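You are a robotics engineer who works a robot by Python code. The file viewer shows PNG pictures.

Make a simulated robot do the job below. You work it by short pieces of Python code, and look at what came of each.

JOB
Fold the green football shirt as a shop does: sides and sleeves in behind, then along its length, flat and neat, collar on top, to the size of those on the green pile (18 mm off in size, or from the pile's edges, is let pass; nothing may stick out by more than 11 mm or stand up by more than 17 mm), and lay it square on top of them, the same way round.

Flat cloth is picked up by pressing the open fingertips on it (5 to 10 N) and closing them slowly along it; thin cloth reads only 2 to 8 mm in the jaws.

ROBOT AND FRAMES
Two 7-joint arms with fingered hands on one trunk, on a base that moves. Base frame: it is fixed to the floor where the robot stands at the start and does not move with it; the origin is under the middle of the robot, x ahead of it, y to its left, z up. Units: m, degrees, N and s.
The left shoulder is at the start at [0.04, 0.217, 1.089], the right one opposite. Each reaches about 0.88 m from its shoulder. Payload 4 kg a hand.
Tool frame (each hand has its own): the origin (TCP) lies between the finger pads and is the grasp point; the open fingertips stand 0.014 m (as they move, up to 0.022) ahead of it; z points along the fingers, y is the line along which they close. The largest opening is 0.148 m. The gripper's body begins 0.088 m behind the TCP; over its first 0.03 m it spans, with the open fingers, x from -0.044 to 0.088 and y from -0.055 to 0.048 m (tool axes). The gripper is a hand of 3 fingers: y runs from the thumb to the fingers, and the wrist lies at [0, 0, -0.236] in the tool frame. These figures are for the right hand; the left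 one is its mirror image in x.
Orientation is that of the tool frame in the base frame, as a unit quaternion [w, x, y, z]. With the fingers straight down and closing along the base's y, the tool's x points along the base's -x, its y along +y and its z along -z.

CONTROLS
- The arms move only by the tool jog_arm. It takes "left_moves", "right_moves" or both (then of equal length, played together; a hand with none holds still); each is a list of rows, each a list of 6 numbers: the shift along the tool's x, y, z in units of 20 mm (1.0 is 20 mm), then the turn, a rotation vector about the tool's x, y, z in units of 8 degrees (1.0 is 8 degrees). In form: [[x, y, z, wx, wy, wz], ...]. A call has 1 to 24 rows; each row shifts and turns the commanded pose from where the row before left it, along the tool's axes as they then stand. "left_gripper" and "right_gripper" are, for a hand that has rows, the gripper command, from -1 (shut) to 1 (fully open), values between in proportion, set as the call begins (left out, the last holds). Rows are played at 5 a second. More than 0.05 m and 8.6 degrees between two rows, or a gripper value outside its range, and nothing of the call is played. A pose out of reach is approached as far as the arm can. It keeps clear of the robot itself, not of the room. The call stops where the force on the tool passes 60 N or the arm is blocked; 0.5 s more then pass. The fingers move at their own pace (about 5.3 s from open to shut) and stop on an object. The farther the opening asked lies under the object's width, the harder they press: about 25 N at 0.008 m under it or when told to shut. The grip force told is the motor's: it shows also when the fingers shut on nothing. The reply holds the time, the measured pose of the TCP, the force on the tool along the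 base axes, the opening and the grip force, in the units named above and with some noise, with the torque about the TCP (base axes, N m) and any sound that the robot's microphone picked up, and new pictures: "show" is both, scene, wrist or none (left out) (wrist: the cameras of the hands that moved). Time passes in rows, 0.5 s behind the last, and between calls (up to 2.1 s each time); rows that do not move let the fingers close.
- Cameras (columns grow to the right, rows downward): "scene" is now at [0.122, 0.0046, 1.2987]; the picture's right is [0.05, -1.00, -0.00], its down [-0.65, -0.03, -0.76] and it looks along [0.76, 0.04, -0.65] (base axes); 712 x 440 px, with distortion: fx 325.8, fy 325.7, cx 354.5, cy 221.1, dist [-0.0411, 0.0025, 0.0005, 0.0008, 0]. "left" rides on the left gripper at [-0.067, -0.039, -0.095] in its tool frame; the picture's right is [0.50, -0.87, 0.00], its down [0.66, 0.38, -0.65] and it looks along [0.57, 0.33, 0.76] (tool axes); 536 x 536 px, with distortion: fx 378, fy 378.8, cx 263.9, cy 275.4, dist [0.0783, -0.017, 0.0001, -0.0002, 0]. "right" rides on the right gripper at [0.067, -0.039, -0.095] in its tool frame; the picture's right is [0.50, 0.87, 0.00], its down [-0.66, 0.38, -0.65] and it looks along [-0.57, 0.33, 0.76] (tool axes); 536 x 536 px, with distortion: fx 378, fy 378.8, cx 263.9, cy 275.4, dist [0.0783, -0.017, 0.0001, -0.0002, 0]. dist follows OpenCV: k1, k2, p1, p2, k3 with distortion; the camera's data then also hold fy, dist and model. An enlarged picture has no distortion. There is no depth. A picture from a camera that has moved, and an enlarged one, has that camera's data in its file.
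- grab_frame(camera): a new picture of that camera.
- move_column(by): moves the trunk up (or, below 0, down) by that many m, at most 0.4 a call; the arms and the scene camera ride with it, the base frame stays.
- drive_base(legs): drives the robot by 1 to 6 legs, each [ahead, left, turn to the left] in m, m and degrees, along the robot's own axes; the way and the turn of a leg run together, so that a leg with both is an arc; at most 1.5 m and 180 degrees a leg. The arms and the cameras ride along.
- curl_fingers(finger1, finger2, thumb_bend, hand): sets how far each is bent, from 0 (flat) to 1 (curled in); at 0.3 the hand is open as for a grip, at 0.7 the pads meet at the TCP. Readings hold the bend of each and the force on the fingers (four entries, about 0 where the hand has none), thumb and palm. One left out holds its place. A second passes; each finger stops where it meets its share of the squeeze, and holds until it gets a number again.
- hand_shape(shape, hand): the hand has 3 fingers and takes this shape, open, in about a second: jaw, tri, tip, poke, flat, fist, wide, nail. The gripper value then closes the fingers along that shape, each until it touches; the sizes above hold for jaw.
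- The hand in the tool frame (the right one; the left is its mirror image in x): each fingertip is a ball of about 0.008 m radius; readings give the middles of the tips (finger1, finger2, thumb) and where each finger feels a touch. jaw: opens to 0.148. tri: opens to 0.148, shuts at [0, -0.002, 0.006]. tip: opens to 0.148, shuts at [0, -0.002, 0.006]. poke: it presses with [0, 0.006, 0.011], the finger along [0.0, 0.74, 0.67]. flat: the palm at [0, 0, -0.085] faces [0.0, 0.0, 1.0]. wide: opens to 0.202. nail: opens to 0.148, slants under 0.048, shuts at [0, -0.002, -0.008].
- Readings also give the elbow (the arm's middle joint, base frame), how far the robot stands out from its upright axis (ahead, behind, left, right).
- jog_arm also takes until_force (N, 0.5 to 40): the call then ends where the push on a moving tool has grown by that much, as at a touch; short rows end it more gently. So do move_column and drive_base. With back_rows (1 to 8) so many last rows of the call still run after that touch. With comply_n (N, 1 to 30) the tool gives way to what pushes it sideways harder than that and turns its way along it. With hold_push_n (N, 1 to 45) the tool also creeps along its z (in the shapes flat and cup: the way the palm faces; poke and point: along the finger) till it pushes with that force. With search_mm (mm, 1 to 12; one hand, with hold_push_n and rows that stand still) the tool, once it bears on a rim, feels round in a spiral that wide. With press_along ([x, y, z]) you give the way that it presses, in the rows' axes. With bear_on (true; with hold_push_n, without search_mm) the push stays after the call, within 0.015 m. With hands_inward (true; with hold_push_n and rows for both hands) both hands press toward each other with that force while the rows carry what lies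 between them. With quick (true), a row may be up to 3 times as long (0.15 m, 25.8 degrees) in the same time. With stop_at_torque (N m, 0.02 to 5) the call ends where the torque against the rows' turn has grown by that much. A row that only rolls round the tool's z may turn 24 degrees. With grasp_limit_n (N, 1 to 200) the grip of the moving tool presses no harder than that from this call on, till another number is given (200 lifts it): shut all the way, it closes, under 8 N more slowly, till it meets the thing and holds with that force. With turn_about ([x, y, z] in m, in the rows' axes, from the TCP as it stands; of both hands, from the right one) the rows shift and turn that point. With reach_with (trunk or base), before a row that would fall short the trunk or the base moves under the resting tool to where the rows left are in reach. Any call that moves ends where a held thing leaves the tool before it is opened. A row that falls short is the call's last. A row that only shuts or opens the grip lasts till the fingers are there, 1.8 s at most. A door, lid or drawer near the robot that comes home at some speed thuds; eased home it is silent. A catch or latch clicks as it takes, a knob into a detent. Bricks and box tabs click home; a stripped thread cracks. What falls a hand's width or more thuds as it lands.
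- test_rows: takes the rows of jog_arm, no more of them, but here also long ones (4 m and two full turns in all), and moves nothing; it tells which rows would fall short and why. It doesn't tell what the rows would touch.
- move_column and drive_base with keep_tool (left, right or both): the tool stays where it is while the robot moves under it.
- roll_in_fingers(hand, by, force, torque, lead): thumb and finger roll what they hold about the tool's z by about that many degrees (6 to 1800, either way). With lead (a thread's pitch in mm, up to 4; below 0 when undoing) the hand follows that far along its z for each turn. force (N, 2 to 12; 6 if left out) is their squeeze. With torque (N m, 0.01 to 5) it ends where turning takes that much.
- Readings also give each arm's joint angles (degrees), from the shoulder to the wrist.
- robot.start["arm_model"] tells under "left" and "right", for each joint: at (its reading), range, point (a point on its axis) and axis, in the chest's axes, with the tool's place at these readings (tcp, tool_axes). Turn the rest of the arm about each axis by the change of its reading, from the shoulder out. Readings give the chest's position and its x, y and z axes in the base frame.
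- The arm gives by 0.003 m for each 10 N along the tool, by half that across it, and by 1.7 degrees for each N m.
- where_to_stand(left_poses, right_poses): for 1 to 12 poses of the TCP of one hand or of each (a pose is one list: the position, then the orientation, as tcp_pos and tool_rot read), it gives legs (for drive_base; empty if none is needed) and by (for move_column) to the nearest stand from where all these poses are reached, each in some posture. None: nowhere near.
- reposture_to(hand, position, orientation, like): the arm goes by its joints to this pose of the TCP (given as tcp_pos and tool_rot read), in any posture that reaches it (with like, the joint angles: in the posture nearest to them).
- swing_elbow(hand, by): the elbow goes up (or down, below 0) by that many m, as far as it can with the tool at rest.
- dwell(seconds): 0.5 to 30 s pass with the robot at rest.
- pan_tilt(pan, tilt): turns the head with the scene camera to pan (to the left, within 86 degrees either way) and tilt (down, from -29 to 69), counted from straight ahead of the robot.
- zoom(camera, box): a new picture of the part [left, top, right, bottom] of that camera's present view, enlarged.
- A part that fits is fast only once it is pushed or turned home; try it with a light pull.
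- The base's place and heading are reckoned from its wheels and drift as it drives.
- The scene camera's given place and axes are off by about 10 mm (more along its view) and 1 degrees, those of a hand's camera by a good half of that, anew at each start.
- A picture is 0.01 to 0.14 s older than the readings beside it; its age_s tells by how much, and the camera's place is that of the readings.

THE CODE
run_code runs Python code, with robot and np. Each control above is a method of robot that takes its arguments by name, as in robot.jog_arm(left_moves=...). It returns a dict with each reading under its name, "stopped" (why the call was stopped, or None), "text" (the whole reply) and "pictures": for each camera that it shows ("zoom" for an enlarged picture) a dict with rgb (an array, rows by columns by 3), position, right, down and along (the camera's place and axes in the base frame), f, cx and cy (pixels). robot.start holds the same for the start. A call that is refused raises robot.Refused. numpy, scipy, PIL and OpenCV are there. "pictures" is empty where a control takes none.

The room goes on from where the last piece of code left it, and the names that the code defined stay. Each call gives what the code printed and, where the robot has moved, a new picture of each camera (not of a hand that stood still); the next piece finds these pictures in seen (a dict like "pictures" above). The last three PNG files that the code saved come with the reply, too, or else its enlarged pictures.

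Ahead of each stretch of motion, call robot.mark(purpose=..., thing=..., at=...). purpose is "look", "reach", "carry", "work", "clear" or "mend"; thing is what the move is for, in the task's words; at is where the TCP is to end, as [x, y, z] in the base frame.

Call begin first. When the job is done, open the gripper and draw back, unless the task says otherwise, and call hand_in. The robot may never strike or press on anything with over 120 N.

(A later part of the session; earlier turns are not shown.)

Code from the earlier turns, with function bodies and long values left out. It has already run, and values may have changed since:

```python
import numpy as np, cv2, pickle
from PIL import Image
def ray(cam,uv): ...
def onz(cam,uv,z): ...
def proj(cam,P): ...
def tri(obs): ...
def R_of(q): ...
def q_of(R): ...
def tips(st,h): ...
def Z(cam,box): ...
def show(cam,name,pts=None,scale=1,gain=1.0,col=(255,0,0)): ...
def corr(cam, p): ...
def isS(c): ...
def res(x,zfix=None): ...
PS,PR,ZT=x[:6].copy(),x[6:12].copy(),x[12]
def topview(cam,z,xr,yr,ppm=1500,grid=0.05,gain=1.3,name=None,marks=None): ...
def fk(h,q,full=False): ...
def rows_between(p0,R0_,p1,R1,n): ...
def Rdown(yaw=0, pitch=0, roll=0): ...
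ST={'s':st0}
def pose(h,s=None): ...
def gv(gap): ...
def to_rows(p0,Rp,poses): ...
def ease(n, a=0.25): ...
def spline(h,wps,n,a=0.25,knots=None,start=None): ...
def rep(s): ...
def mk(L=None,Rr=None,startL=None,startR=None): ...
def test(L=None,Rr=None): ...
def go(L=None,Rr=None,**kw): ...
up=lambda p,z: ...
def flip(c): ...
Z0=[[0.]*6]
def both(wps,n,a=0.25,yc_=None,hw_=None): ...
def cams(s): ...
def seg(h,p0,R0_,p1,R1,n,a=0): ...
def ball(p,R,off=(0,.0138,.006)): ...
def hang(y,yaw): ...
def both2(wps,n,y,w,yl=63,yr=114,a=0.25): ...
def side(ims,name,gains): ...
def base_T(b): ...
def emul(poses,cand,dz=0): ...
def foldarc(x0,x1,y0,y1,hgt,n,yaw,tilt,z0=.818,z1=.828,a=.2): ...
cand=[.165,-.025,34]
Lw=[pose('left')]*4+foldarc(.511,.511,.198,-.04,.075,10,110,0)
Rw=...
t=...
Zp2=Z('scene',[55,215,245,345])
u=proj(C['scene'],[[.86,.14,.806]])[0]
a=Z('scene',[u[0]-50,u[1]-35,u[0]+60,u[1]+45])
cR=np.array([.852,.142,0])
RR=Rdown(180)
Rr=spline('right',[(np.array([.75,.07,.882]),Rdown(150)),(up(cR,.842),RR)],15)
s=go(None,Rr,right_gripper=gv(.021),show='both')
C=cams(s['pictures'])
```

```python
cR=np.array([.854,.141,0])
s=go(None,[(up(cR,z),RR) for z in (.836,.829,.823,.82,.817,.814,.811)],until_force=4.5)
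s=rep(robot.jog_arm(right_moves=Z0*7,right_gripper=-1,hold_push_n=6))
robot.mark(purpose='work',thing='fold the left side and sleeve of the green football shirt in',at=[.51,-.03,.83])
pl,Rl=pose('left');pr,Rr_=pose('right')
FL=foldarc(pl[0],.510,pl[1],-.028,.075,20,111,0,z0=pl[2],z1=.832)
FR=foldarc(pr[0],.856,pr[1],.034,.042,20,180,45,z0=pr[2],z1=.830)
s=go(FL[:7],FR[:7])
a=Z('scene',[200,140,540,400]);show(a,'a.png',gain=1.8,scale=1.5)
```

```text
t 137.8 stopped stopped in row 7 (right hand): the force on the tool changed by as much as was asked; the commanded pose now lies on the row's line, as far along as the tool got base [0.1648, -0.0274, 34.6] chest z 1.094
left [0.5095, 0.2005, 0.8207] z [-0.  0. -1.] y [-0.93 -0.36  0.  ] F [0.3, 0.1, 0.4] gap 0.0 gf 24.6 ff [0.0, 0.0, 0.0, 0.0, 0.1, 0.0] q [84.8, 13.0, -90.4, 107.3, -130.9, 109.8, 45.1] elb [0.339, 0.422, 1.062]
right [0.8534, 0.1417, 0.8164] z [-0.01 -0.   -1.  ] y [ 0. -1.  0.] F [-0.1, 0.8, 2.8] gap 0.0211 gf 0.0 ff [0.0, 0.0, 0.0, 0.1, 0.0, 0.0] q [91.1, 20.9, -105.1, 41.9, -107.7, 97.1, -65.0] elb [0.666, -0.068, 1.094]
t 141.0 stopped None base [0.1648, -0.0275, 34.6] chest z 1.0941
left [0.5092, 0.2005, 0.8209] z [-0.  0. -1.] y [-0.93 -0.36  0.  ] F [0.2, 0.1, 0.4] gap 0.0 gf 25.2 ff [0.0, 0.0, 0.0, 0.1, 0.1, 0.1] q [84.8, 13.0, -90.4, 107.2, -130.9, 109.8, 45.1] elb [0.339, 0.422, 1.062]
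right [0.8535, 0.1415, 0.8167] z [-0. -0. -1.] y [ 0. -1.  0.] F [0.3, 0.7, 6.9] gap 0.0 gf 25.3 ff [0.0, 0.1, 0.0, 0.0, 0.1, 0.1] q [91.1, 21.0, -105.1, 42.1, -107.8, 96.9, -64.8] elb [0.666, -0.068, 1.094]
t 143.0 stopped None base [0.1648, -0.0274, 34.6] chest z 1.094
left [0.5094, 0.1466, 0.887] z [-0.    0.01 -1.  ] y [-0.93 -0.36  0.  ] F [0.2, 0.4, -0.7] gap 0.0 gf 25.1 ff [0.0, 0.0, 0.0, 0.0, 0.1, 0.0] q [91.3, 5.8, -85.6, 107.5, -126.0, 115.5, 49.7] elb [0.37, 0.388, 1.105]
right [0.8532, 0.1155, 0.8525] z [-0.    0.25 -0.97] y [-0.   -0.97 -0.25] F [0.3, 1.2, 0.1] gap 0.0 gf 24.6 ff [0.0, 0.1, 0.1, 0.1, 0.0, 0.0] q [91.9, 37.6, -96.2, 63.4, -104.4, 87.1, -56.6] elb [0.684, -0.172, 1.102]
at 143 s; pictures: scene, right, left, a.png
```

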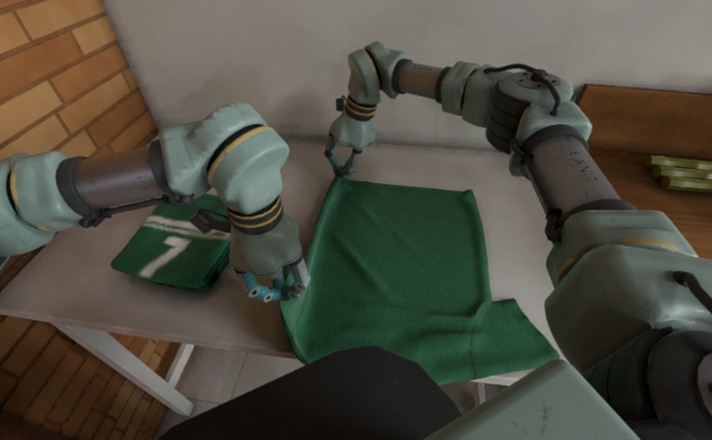

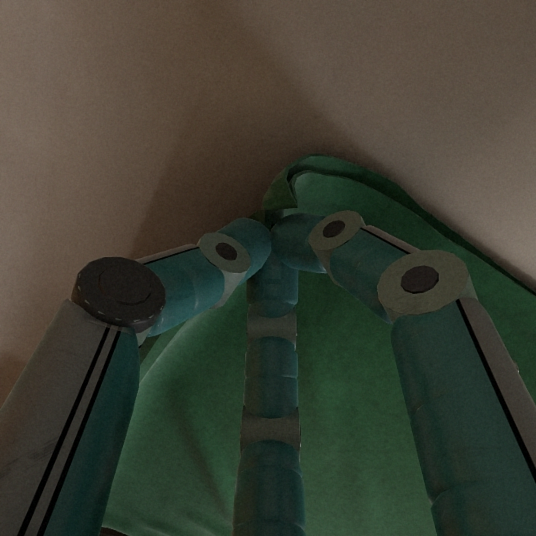

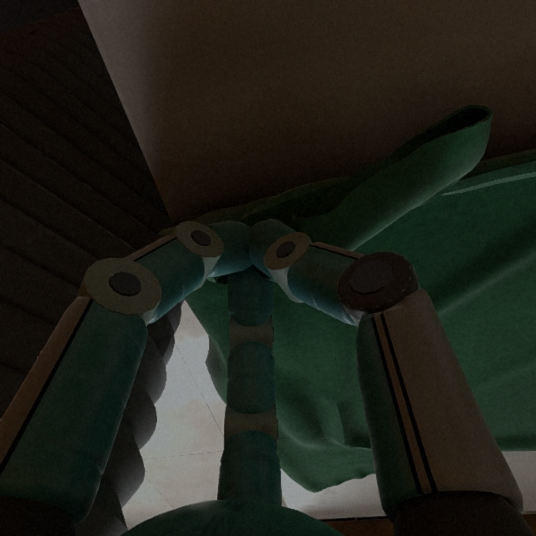

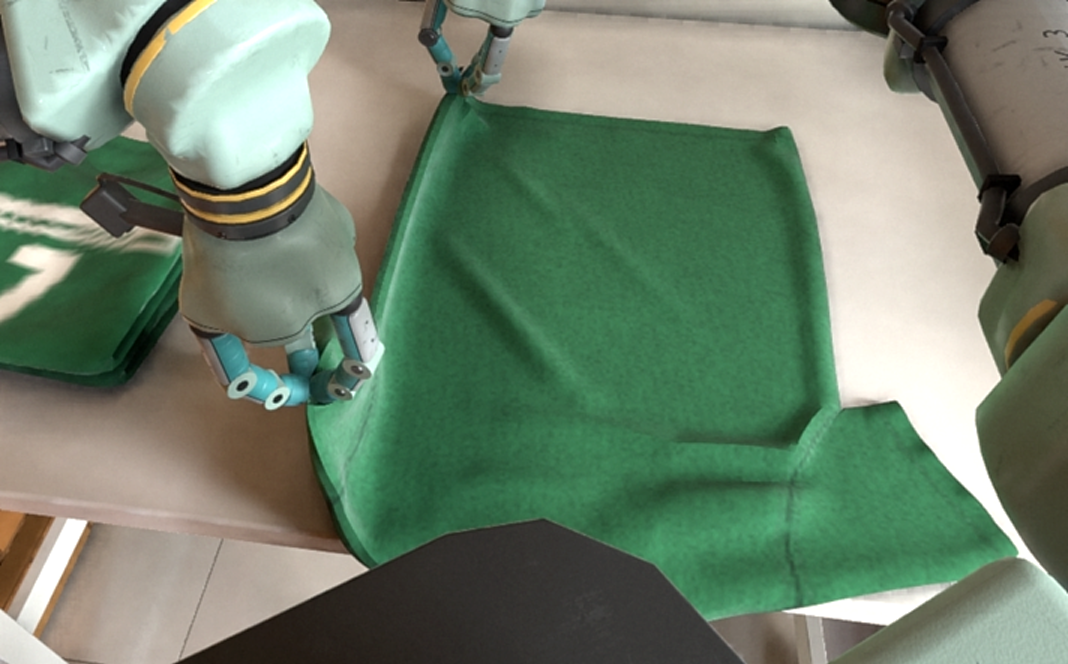

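```python
s=go(FL[7:],FR[7:])
a=Z('scene',[200,140,540,400]);show(a,'a.png',gain=1.8,scale=1.5)
topview(corr(a,PS),.808,(.4,.94),(-.3,.24),ppm=1800,name='b.png',gain=1.7,grid=.02);
```

```text
t 146.9 stopped None base [0.1648, -0.0274, 34.6] chest z 1.095
left [0.5102, -0.0294, 0.8333] z [ 0. -0. -1.] y [-0.93 -0.36 -0.  ] F [0.7, 0.2, -0.3] gap 0.0 gf 25.2 ff [0.1, 0.1, 0.0, 0.0, 0.0, 0.1] q [84.0, -19.2, -89.9, 96.6, -133.0, 112.9, 64.8] elb [0.431, 0.241, 1.061]
right [0.8557, 0.0328, 0.8296] z [-0.    0.71 -0.71] y [-0.   -0.71 -0.71] F [1.6, 1.2, 1.3] gap 0.0 gf 25.2 ff [0.1, 0.1, 0.0, 0.0, 0.0, 0.0] q [70.2, 61.1, -76.6, 77.0, -79.5, 61.1, -70.7] elb [0.65, -0.325, 1.034]
at 147 s; pictures: scene, right, left, a.png, b.png
```

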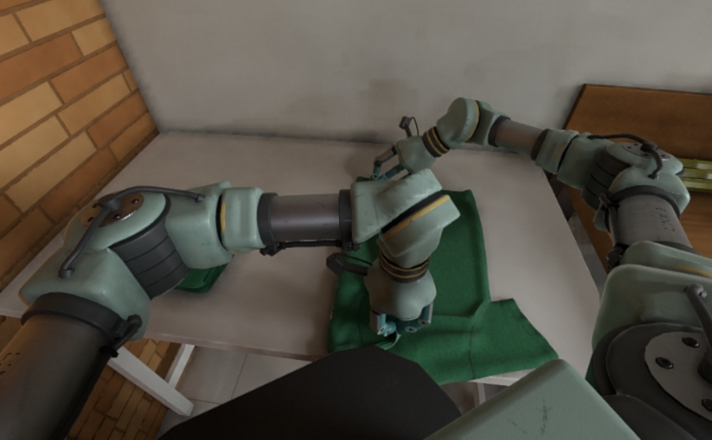

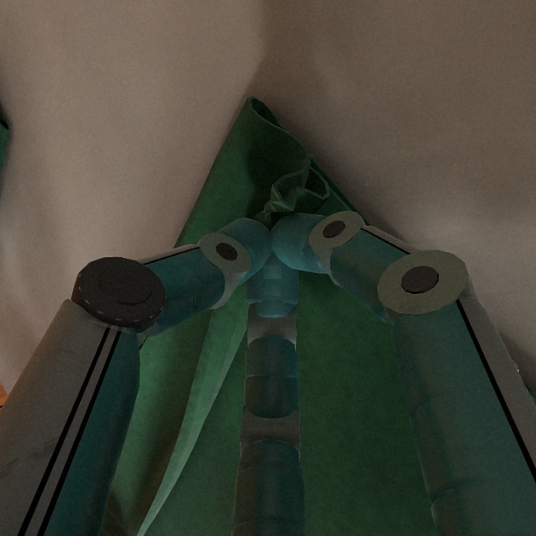

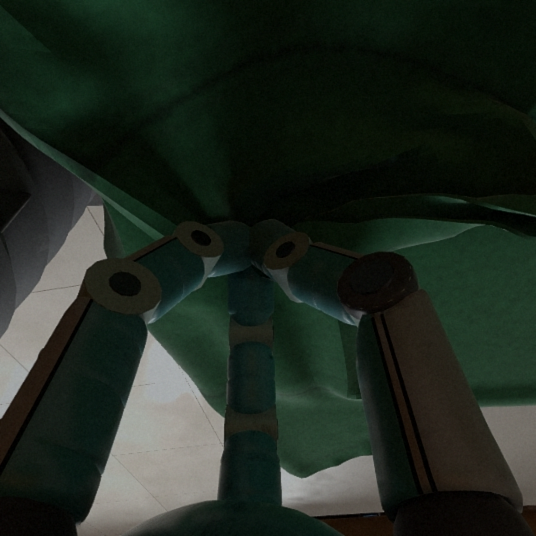

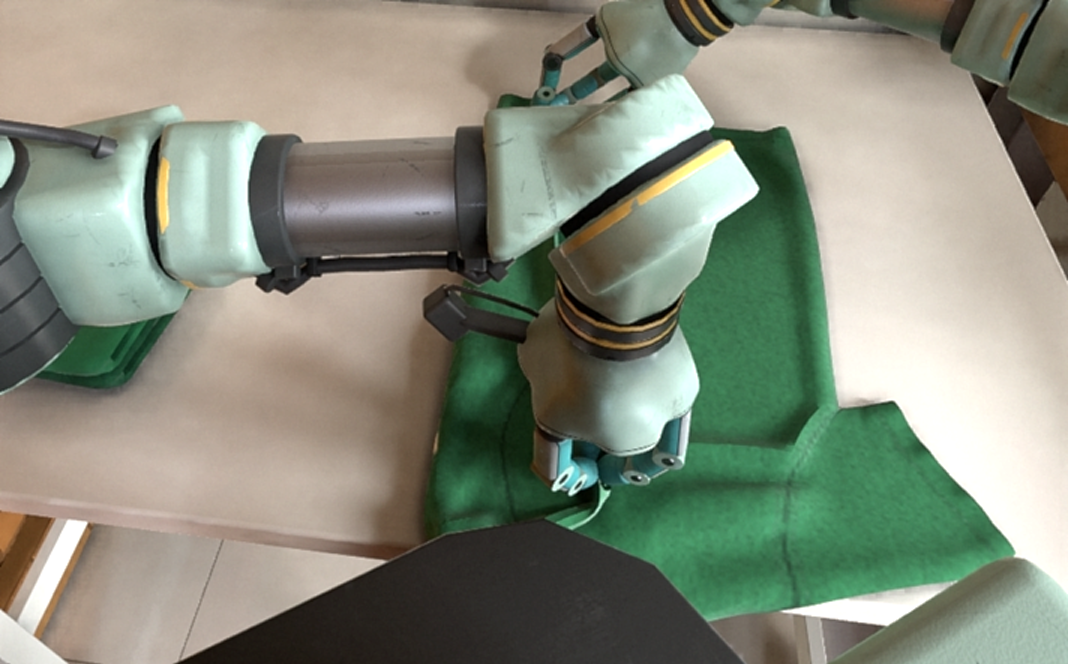

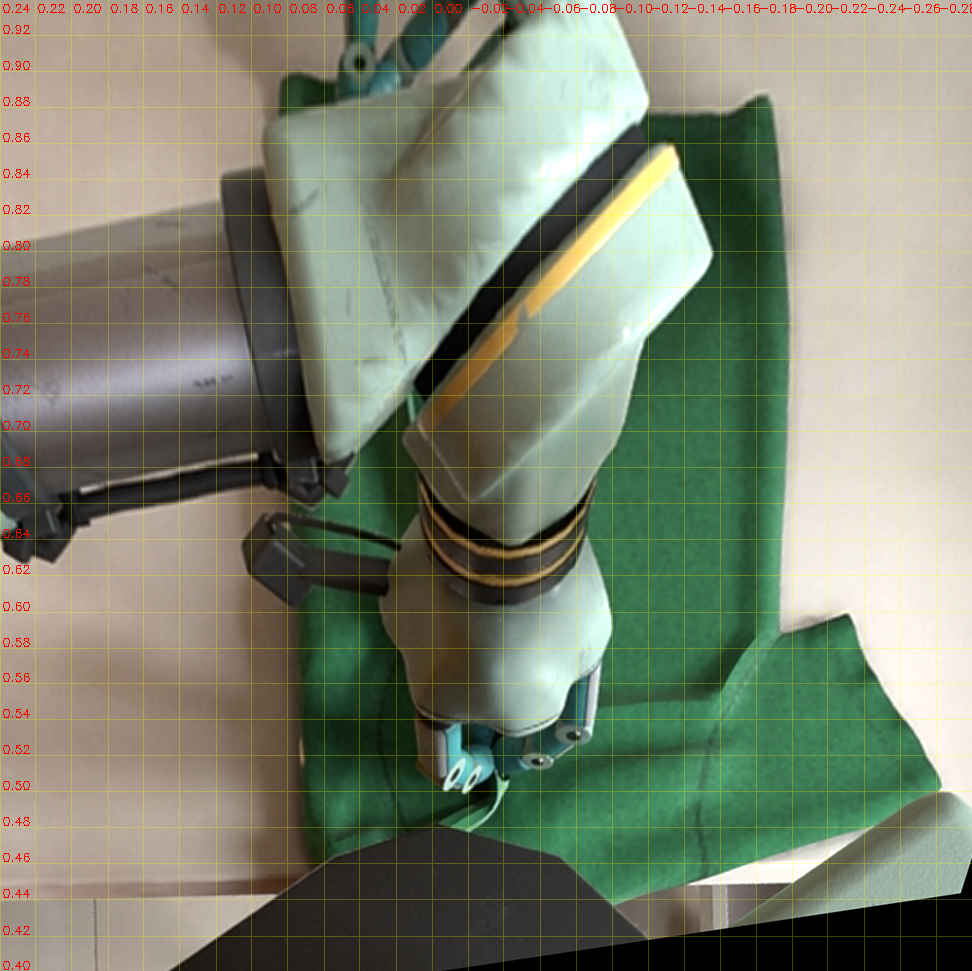

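```python
C=cams(seen)
topview(C['right'],.808,(.6,.94),(-.06,.16),ppm=2800,grid=.02,name='a.png',gain=2.4)
b=Z('right',[170,80,370,280]);show(b,'b.png',gain=2.6,scale=1.3)
show(C['left'],'c.png',gain=5,scale=1.6)
```

```text
at 147 s; pictures: a.png, b.png, c.png
```

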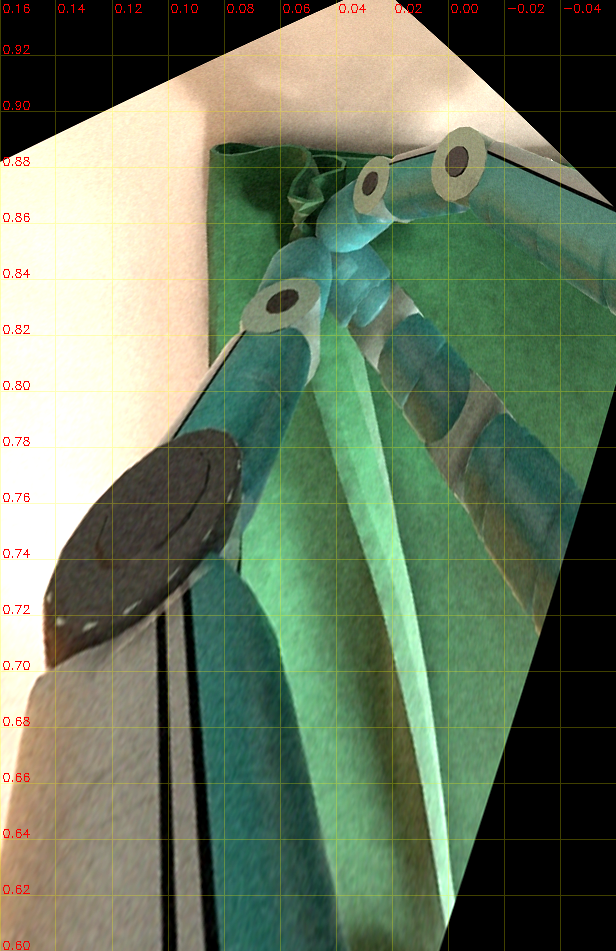

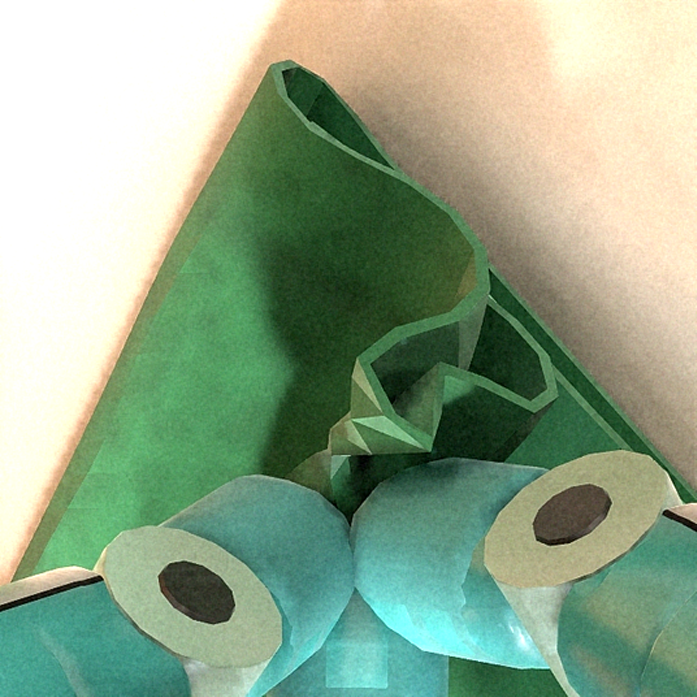

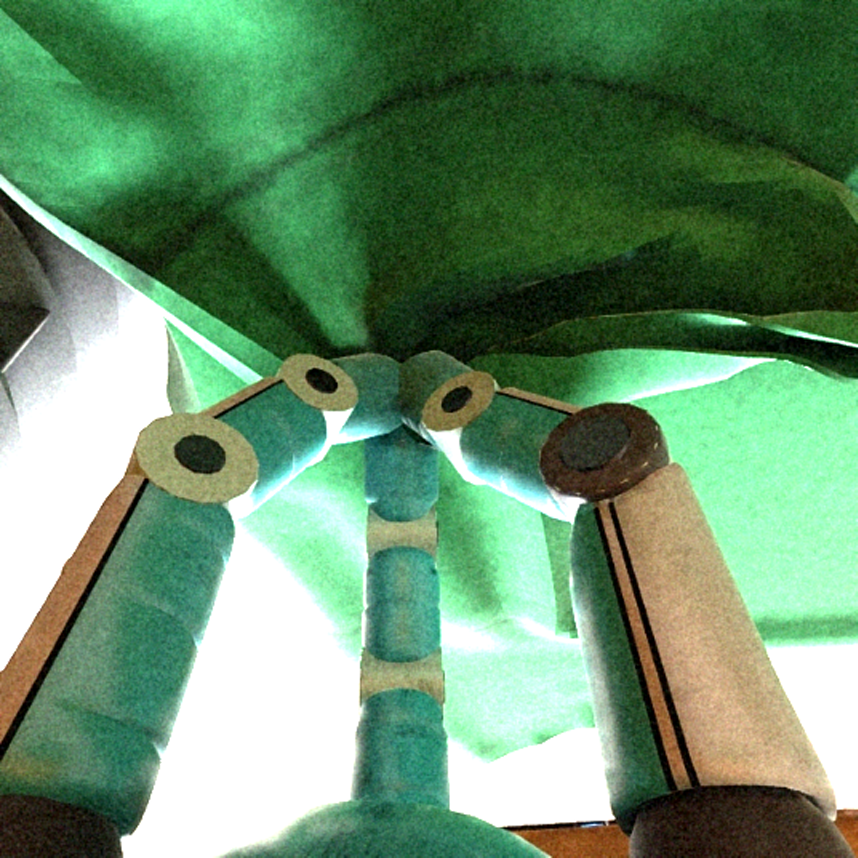

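```python
L=spline('left',[(np.array([.510,-.030,.827]),Rdown(111))],4,a=0);Rr=spline('right',[(np.array([.857,.015,.825]),Rdown(180,0,47))],4,a=0)
s=go(L,Rr)
robot.mark(purpose='clear',thing='left side of the green football shirt',at=[.53,-.02,.89])
pl,Rl=pose('left');pr,Rr_=pose('right')
L=[(pl+[0,-.002*i,0],Rl) for i in (1,2,3)];L+=spline('left',[(pl+[0,-.028,.002],Rdown(111,0,-7)),(pl+[.005,-.032,.03],Rdown(111,0,-9)),(np.array([.53,.03,.90]),Rdown(105,0,-3))],14,start=L[-1])
Rr=[(pr+[0,-.002*i,.001*i],Rr_) for i in (1,2,3)];Rr+=spline('right',[(pr+[0,-.03,.005],Rdown(180,0,42)),(pr+[0,-.04,.035],Rdown(175,0,35)),(np.array([.82,-.05,.90]),Rdown(165,0,15))],14,start=Rr[-1])
test(L,Rr)
s=go(L,Rr,left_gripper=gv(.024),right_gripper=gv(.024))
a=Z('scene',[200,140,540,400]);show(a,'a.png',gain=1.8,scale=1.5)
C=cams(seen) if False else None
```

```text
t 149.0 stopped None base [0.1648, -0.0274, 34.6] chest z 1.0951
left [0.5095, -0.0293, 0.8277] z [ 0. -0. -1.] y [-0.93 -0.36 -0.  ] F [0.7, -0.2, 0.9] gap 0.0 gf 25.1 ff [0.0, 0.1, 0.0, 0.0, 0.1, 0.1] q [83.4, -19.1, -90.4, 96.7, -133.3, 112.5, 65.1] elb [0.43, 0.241, 1.057]
right [0.8576, 0.0156, 0.8256] z [ 0.    0.73 -0.68] y [-0.   -0.68 -0.73] F [1.7, 1.4, 1.8] gap 0.0 gf 25.1 ff [0.0, 0.1, 0.0, 0.0, 0.1, 0.1] q [67.6, 63.0, -74.8, 76.4, -76.1, 60.6, -75.1] elb [0.644, -0.338, 1.03]
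every row is in reach
left fingertips at the last pose, as now bent (base frame): [[0.526, 0.033, 0.892], [0.527, 0.019, 0.895], [0.536, 0.031, 0.893]]
right fingertips at the last pose, as now bent (base frame): [[0.827, -0.056, 0.892], [0.817, -0.052, 0.894], [0.822, -0.043, 0.894]]
t 152.8 stopped None base [0.1648, -0.0275, 34.6] chest z 1.0936
left [0.5305, 0.0303, 0.8992] z [-0.   -0.05 -1.  ] y [-0.96 -0.26  0.02] F [0.7, -0.3, -0.3] gap 0.024 gf 0.0 ff [0.1, 0.1, 0.1, 0.0, 0.1, 0.1] q [91.1, -10.2, -83.1, 97.4, -125.2, 114.7, 50.4] elb [0.417, 0.297, 1.105]
right [0.82, -0.0499, 0.899] z [-0.    0.26 -0.97] y [-0.25 -0.93 -0.25] F [1.1, 1.0, 0.9] gap 0.024 gf 0.1 ff [0.0, 0.1, 0.0, 0.1, 0.0, 0.0] q [94.4, 64.1, -89.7, 89.5, -110.3, 97.2, -45.3] elb [0.65, -0.337, 1.109]
at 153 s; pictures: scene, right, left, a.png
```

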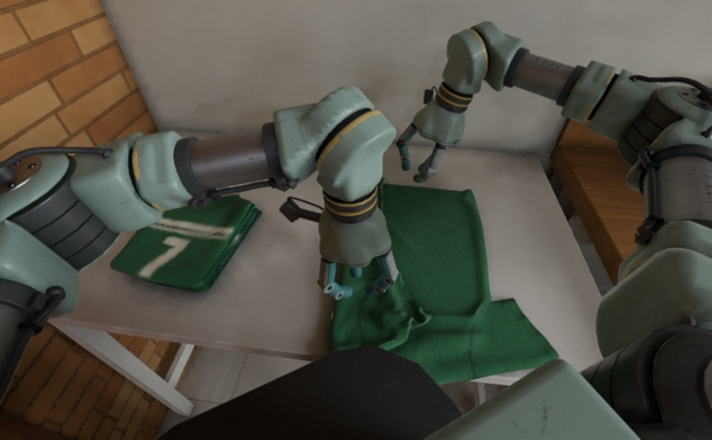

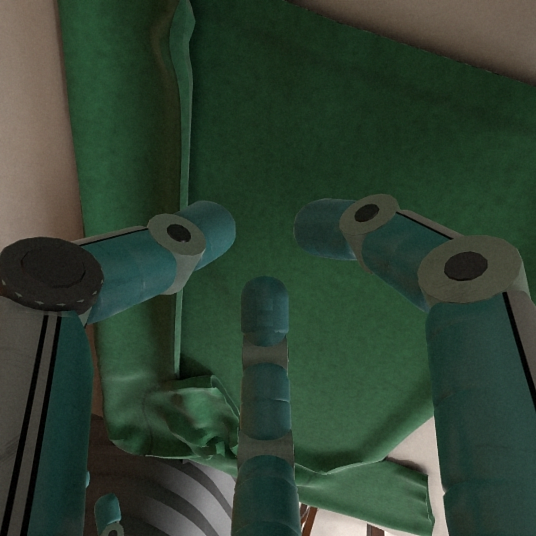

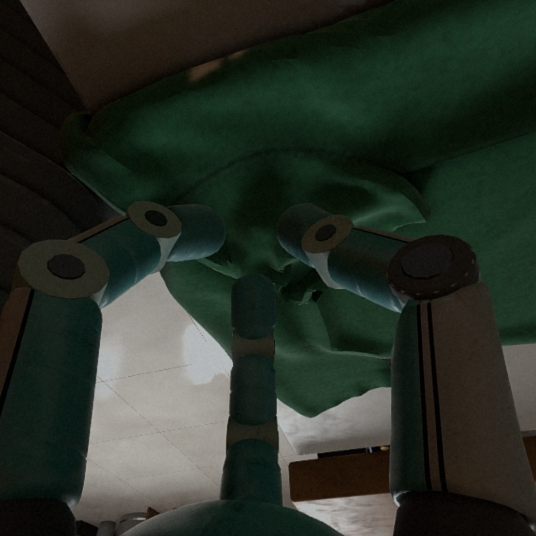

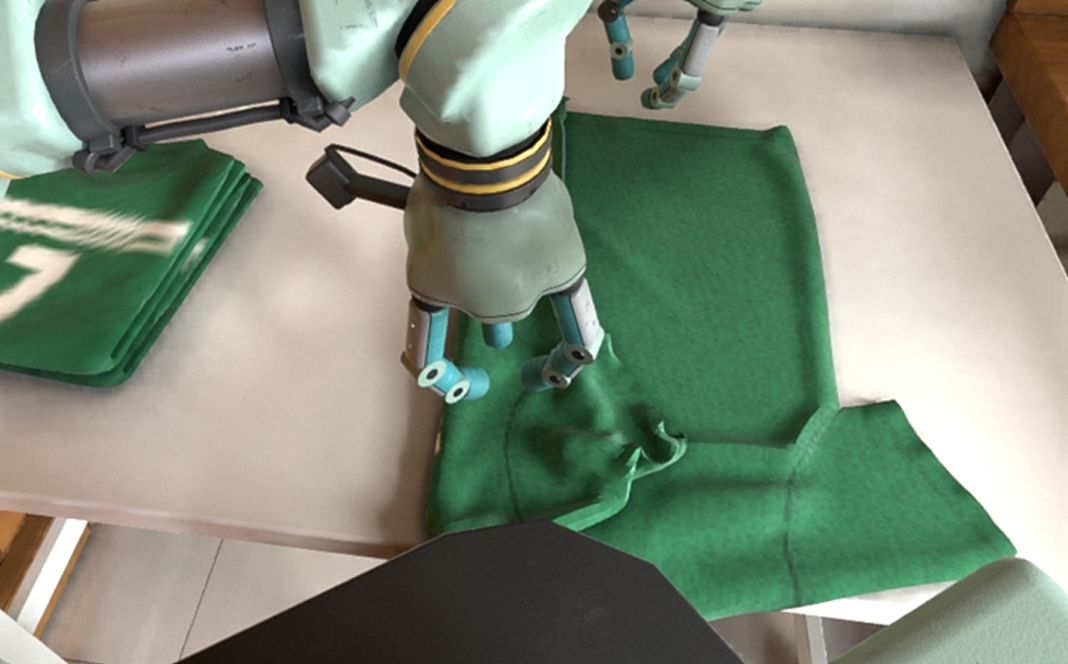

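```python
a=Z('scene',[350,265,450,355]);c=Z('left',[170,160,450,400]);b=Z('right',[90,350,290,500])
show(a,'a.png',gain=2.2,scale=1.3);show(c,'b.png',gain=5,scale=1.5);show(b,'c.png',gain=2.6,scale=1.5)
for cand in ([.165,-.015,-34],[.165,-.03,-34],[.165,-.03,-30]):
    Rw=[(np.array([.55,-.30,.9]),Rdown(100))]*2+[(np.array([.51,-.262,.86]),Rdown(70)),(np.array([.51,-.262,.816]),Rdown(70))]+foldarc(.51,.51,-.262,.035,.09,10,70,0)
    Lw=[(np.array([.62,-.1,.89]),Rdown(70)),(np.array([.75,-.12,.89]),Rdown(30)),(np.array([.855,-.18,.86]),Rdown(0)),(np.array([.855,-.18,.815]),Rdown(0))]+foldarc(.855,.855,-.18,-.05,.042,10,0,-45)
    print(cand,robot.test_rows(left_moves=to_rows(*pose('left'),emul(Lw,cand)),right_moves=to_rows(*pose('right'),emul(Rw,cand)))['text'][:420])
```

```text
[0.165, -0.015, -34] right hand would fall short: row 13, 14 (row 13: joint 2 at its end (1 is at the shoulder); short by 0.032 m and 0.0 degrees; no clear posture reaches the last pose from here; it does with the base 0.0 m ahead and 0.2 to the left and the trunk moved by -0.15; with reach_with the robot looks for a place from which the rows are in reach)
left fingertips at the last pose, as now bent (base frame): [[0.454, 0.619, 0.818]
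[0.165, -0.03, -34] right hand would fall short: row 12, 13, 14 (row 12: joint 2 at its end (1 is at the shoulder); short by 0.019 m and 1.0 degrees; no clear posture reaches the last pose from here; it does with the base 0.0 m ahead and 0.2 to the left and the trunk moved by -0.15; with reach_with the robot looks for a place from which the rows are in reach)
left fingertips at the last pose, as now bent (base frame): [[0.44, 0.625, 0.8
[0.165, -0.03, -30] right hand would fall short: row 13, 14 (row 13: joint 2 at its end (1 is at the shoulder); short by 0.011 m and 2.0 degrees; no clear posture reaches the last pose from here; it does with the base 0.0 m ahead and 0.2 to the left and the trunk moved by -0.15; with reach_with the robot looks for a place from which the rows are in reach)
left fingertips at the last pose, as now bent (base frame): [[0.485, 0.604, 0.818]
at 153 s; pictures: scene, a.png, b.png, c.png
```

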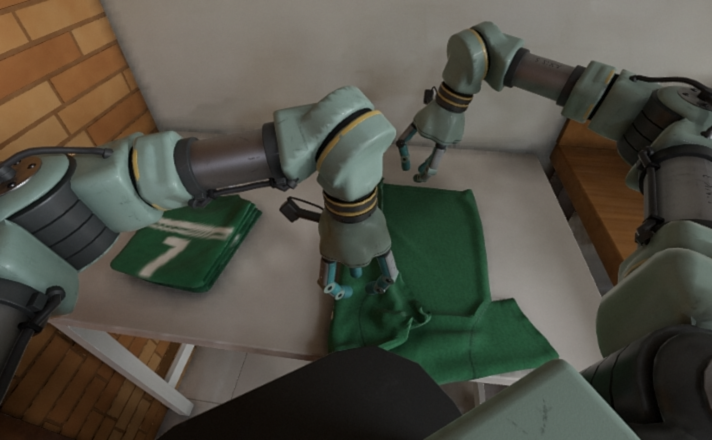

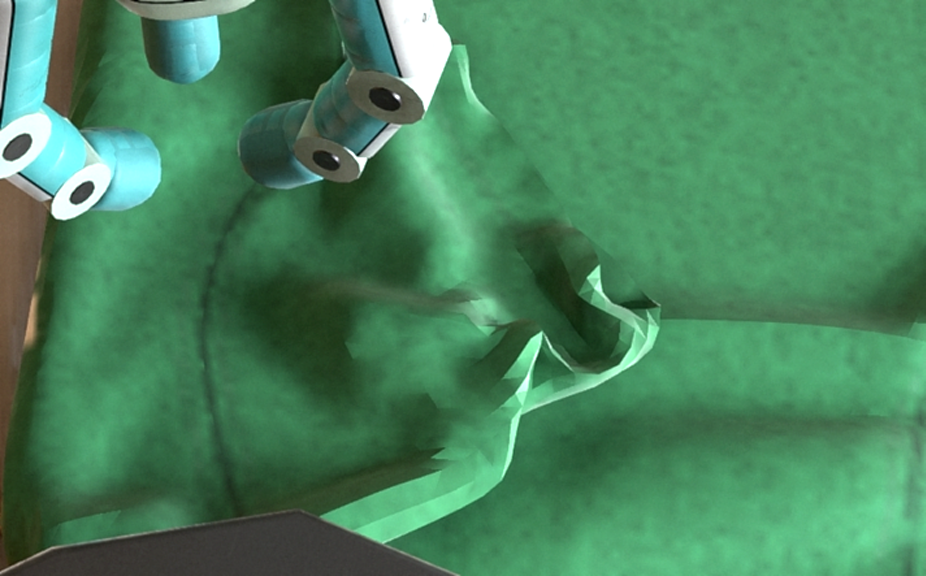

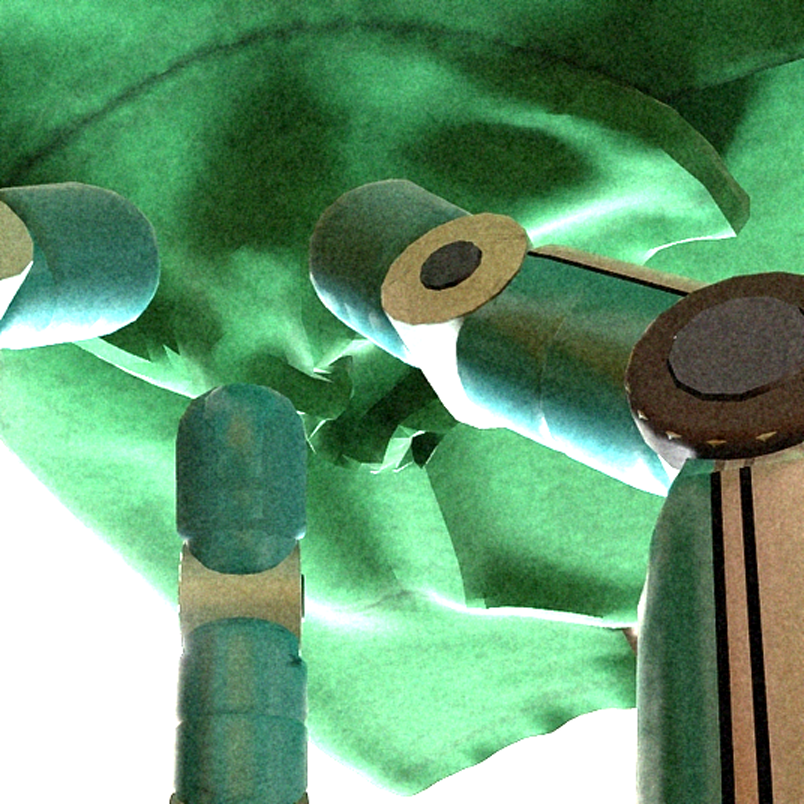

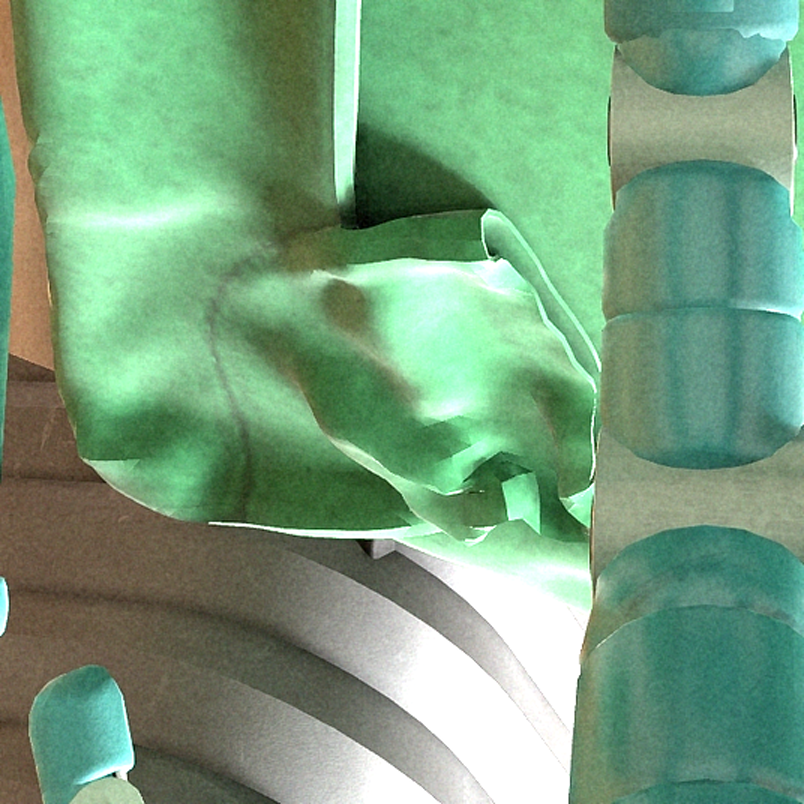

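```python
WL=(np.array([.67,.13,.895]),Rdown(55));WR=(np.array([.585,-.11,.895]),Rdown(95))
for cand in ([.165,0.0,-32],[.165,-.01,-31]):
    Rw=[WR,(np.array([.52,-.02,.83]),Rdown(80)),(np.array([.51,-.262,.86]),Rdown(70)),(np.array([.51,-.262,.816]),Rdown(70))]+foldarc(.51,.51,-.262,.035,.09,10,70,6)+[(np.array([.51,.065,.83]),Rdown(70,0,14))]
    Lw=[WL,(np.array([.70,.16,.89]),Rdown(50)),(np.array([.855,-.18,.86]),Rdown(0)),(np.array([.855,-.18,.815]),Rdown(0))]+foldarc(.855,.855,-.18,-.05,.042,10,0,-45)+[(np.array([.855,-.02,.83]),Rdown(0,0,-45))]
    print(cand,robot.test_rows(left_moves=to_rows(*pose('left'),emul(Lw,cand)),right_moves=to_rows(*pose('right'),emul(Rw,cand)))['text'][:420])
L=spline('left',[WL],12);Rr=spline('right',[WR],12);test(L,Rr)
```

```text
[0.165, 0.0, -32] every row is in reach
left fingertips at the last pose, as now bent (base frame): [[0.463, 0.615, 0.82], [0.449, 0.583, 0.82], [0.475, 0.59, 0.841]]
right fingertips at the last pose, as now bent (base frame): [[0.248, 0.299, 0.82], [0.224, 0.322, 0.828], [0.256, 0.332, 0.822]]
[0.165, -0.01, -31] every row is in reach
left fingertips at the last pose, as now bent (base frame): [[0.465, 0.613, 0.82], [0.451, 0.582, 0.82], [0.477, 0.589, 0.841]]
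right fingertips at the last pose, as now bent (base frame): [[0.244, 0.302, 0.82], [0.221, 0.325, 0.828], [0.254, 0.335, 0.822]]
every row is in reach
left fingertips at the last pose, as now bent (base frame): [[0.672, 0.149, 0.889], [0.652, 0.121, 0.889], [0.686, 0.118, 0.889]]
right fingertips at the last pose, as now bent (base frame): [[0.576, -0.127, 0.889], [0.573, -0.093, 0.889], [0.605, -0.107, 0.889]]
at 153 s; pictures: scene
```

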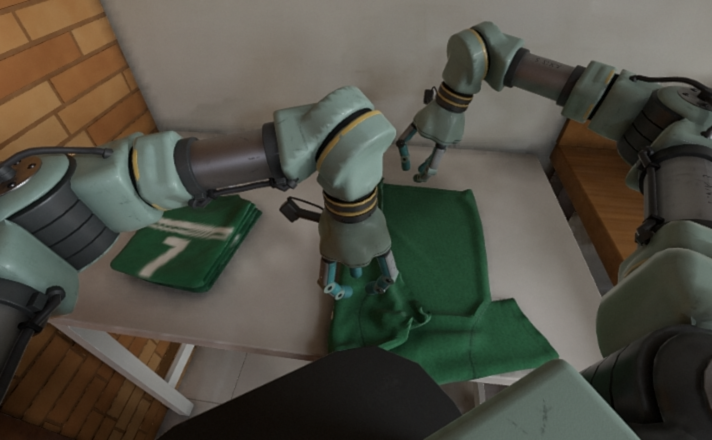

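```python
robot.mark(purpose='reach',thing='right sleeve and right side edge of the green football shirt',at=[.51,-.262,.817])
s=go(L,Rr)
s=rep(robot.drive_base(legs=[[0.003,0.021,-66]],keep_tool='both'))
s=robot.pan_tilt(pan=27,tilt=45);ST['s']=s
C=cams(s['pictures'])
topview(C['scene'],ZT,(.38,1.06),(-.45,.5),ppm=1200,name='a.png',gain=1.7);
```

```text
t 156.0 stopped None base [0.1648, -0.0274, 34.6] chest z 1.0938
left [0.6702, 0.1293, 0.8951] z [-0.  0. -1.] y [-0.82  0.58  0.  ] F [0.3, -0.3, -0.2] gap 0.024 gf 0.1 ff [0.0, 0.1, 0.0, 0.0, 0.1, 0.1] q [98.3, -14.9, -96.5, 56.3, -112.3, 105.9, -32.9] elb [0.423, 0.267, 1.141]
right [0.5844, -0.1097, 0.8947] z [ 0.  0. -1.] y [-1.   -0.08 -0.  ] F [0.1, 0.9, 0.4] gap 0.024 gf 0.0 ff [0.0, 0.0, 0.1, 0.0, 0.0, 0.0] q [93.5, 72.6, -84.0, 143.3, -121.3, 116.4, 62.0] elb [0.624, -0.384, 1.106]
t 165.8 stopped None base [0.1678, -0.0078, -30.7] chest z 1.0938
left [0.6684, 0.1345, 0.8953] z [-0. -0. -1.] y [-0.82  0.57  0.  ] F [0.0, -0.7, -0.4] gap 0.024 gf 0.1 ff [0.0, 0.0, 0.0, 0.0, 0.0, 0.1] q [100.5, 77.0, -94.0, 125.2, -122.5, 114.8, 6.3] elb [0.583, 0.401, 1.113]
right [0.5854, -0.1048, 0.8957] z [ 0.01  0.   -1.  ] y [-1.   -0.09 -0.01] F [0.7, 0.0, 0.5] gap 0.024 gf 0.0 ff [0.1, 0.0, 0.1, 0.0, 0.1, 0.0] q [97.0, -5.7, -91.0, 88.9, -117.5, 106.9, 24.5] elb [0.429, -0.341, 1.138]
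at 167 s; pictures: scene, right, left, a.png
```

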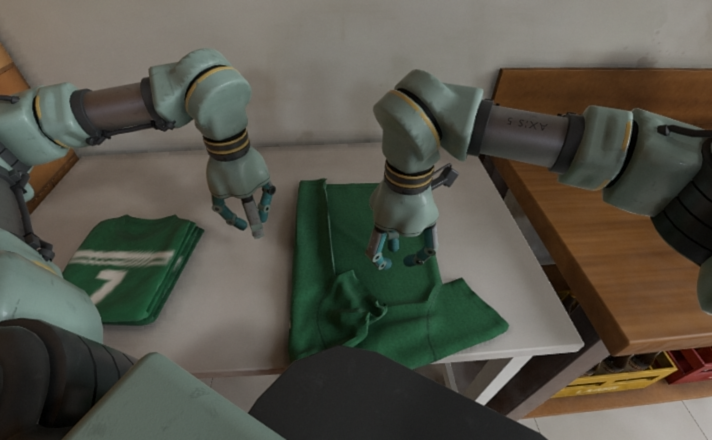

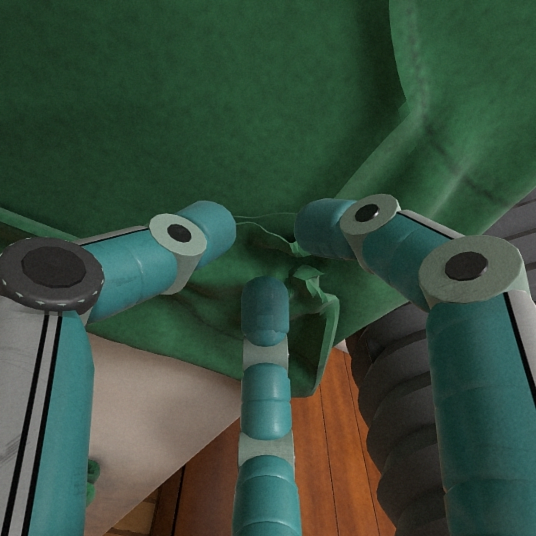

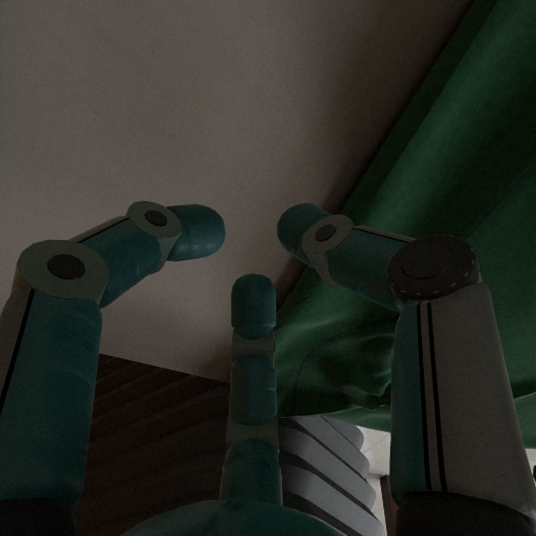

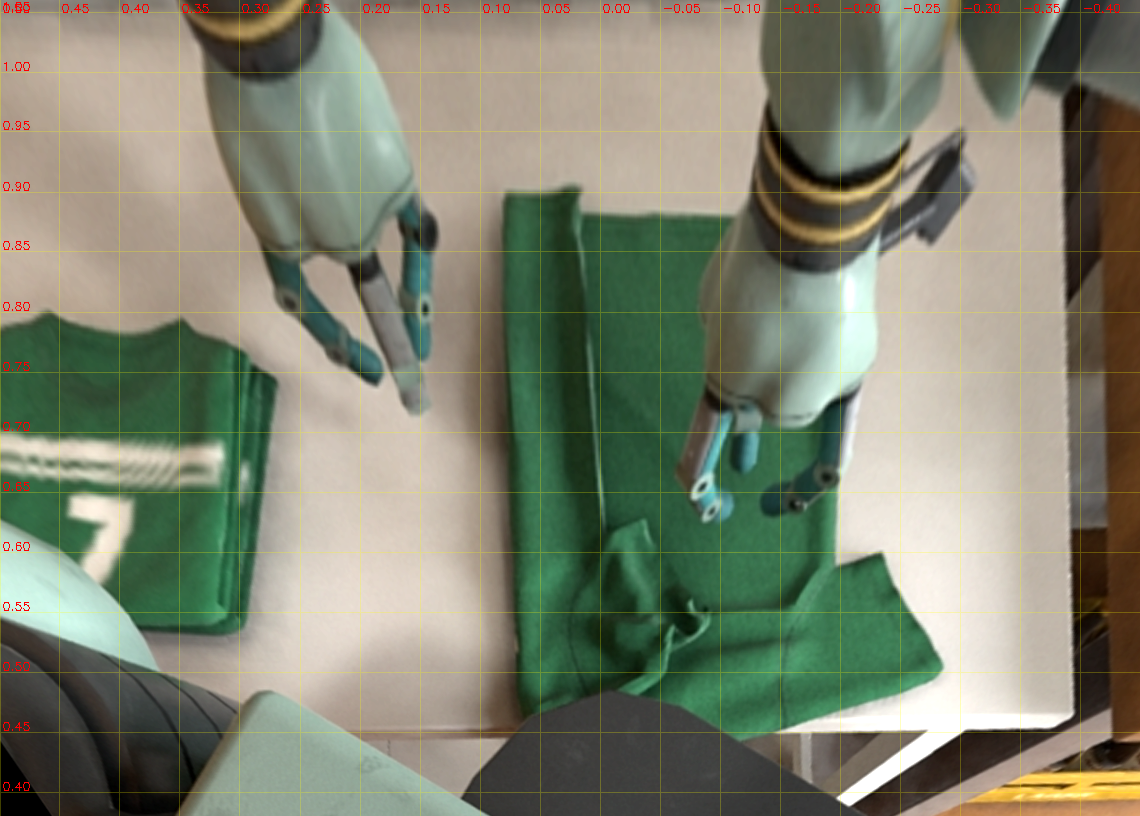

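```python
a=Z('scene',[300,255,420,355]);b=Z('right',[215,195,365,345]);c=Z('scene',[285,170,365,225])
def gridshow(cam,name,gain,scale=1.5,step=50):
    im=cv2.resize(np.clip(cam['rgb'].astype(float)*gain,0,255).astype(np.uint8),None,fx=scale,fy=scale,interpolation=cv2.INTER_CUBIC)
    H,W=cam['rgb'].shape[:2]
    for u in range(0,W,step):
        cv2.line(im,(int(u*scale),0),(int(u*scale),8),(255,0,0),1);cv2.putText(im,str(u),(int(u*scale)+2,20),0,.4,(255,0,0),1)
    for v in range(0,H,step):
        cv2.line(im,(0,int(v*scale)),(8,int(v*scale)),(255,0,0),1);cv2.putText(im,str(v),(10,int(v*scale)+4),0,.4,(255,0,0),1)
    Image.fromarray(im).save(name)
show(a,'a.png',gain=2.2,scale=1.5);show(b,'b.png',gain=2.4,scale=1.5);show(c,'c.png',gain=2.2)
```

```text
at 167 s; pictures: a.png, b.png, c.png
```

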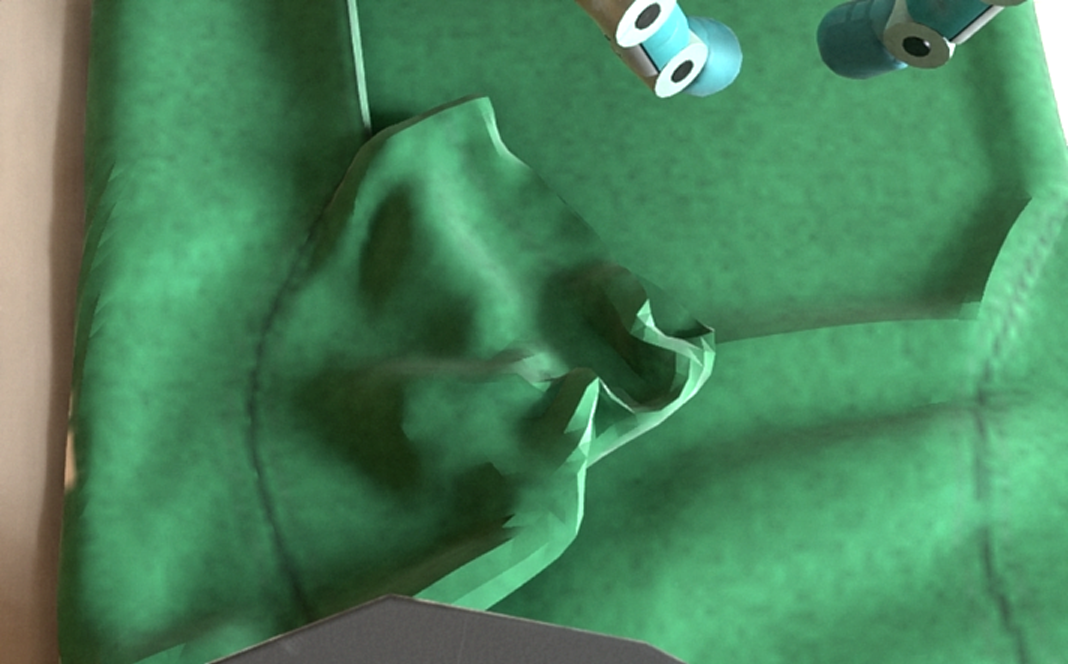

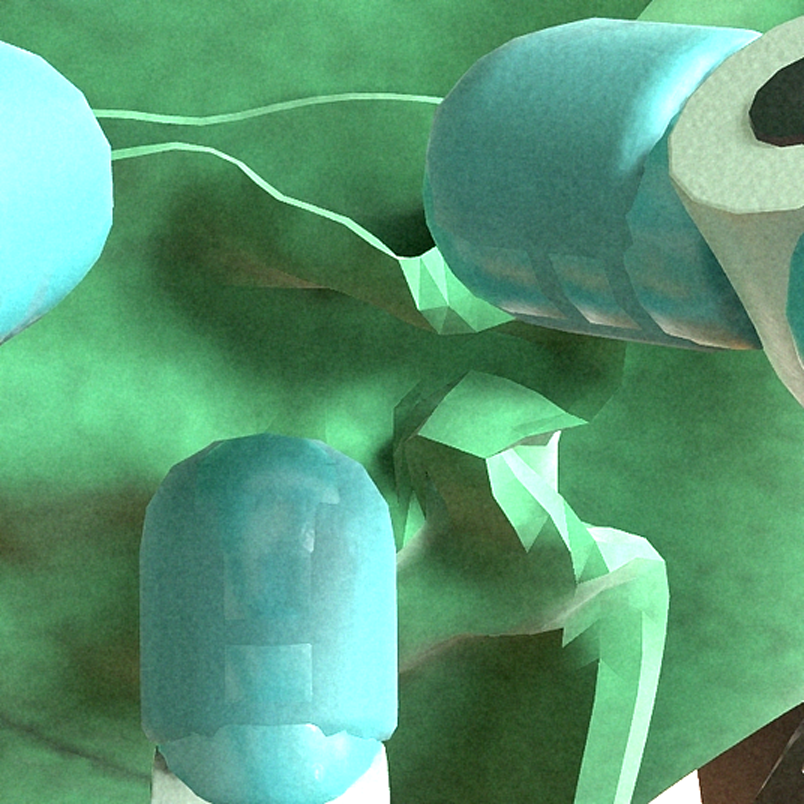

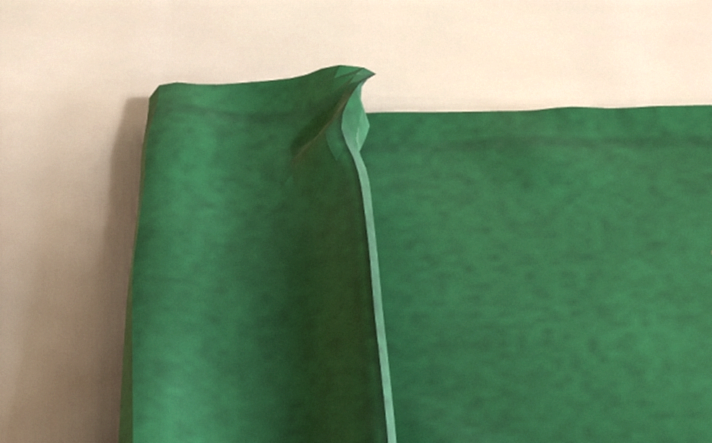

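```python
aS=corr(a,PS);bR=corr(b,PR)
print(tri([(aS,(645/1.5,303/1.5)),(bR,(440/1.5,333/1.5))]))
print(tri([(aS,(597/1.5,378/1.5)),(bR,(487/1.5,458/1.5))]))
print(tri([(aS,(580/1.5,520/1.5)),(bR,(660/1.5,560/1.5))]))
d=Z('left',[330,0,536,206]);show(d,'a.png',gain=5)
e=Z('right',[0,150,200,350]);show(e,'b.png',gain=2.4)
```

```text
(array([ 0.5443, -0.0748,  0.8294]), [array([2.6, 1.5]), array([-6.9,  3.4])])
(array([ 0.5271, -0.0616,  0.8251]), [array([2.3, 1.4]), array([-5.6,  2.7])])
(array([ 0.4949, -0.0553,  0.8173]), [array([2.7, 1.5]), array([-5.7,  2.6])])
at 167 s; pictures: a.png, b.png
```

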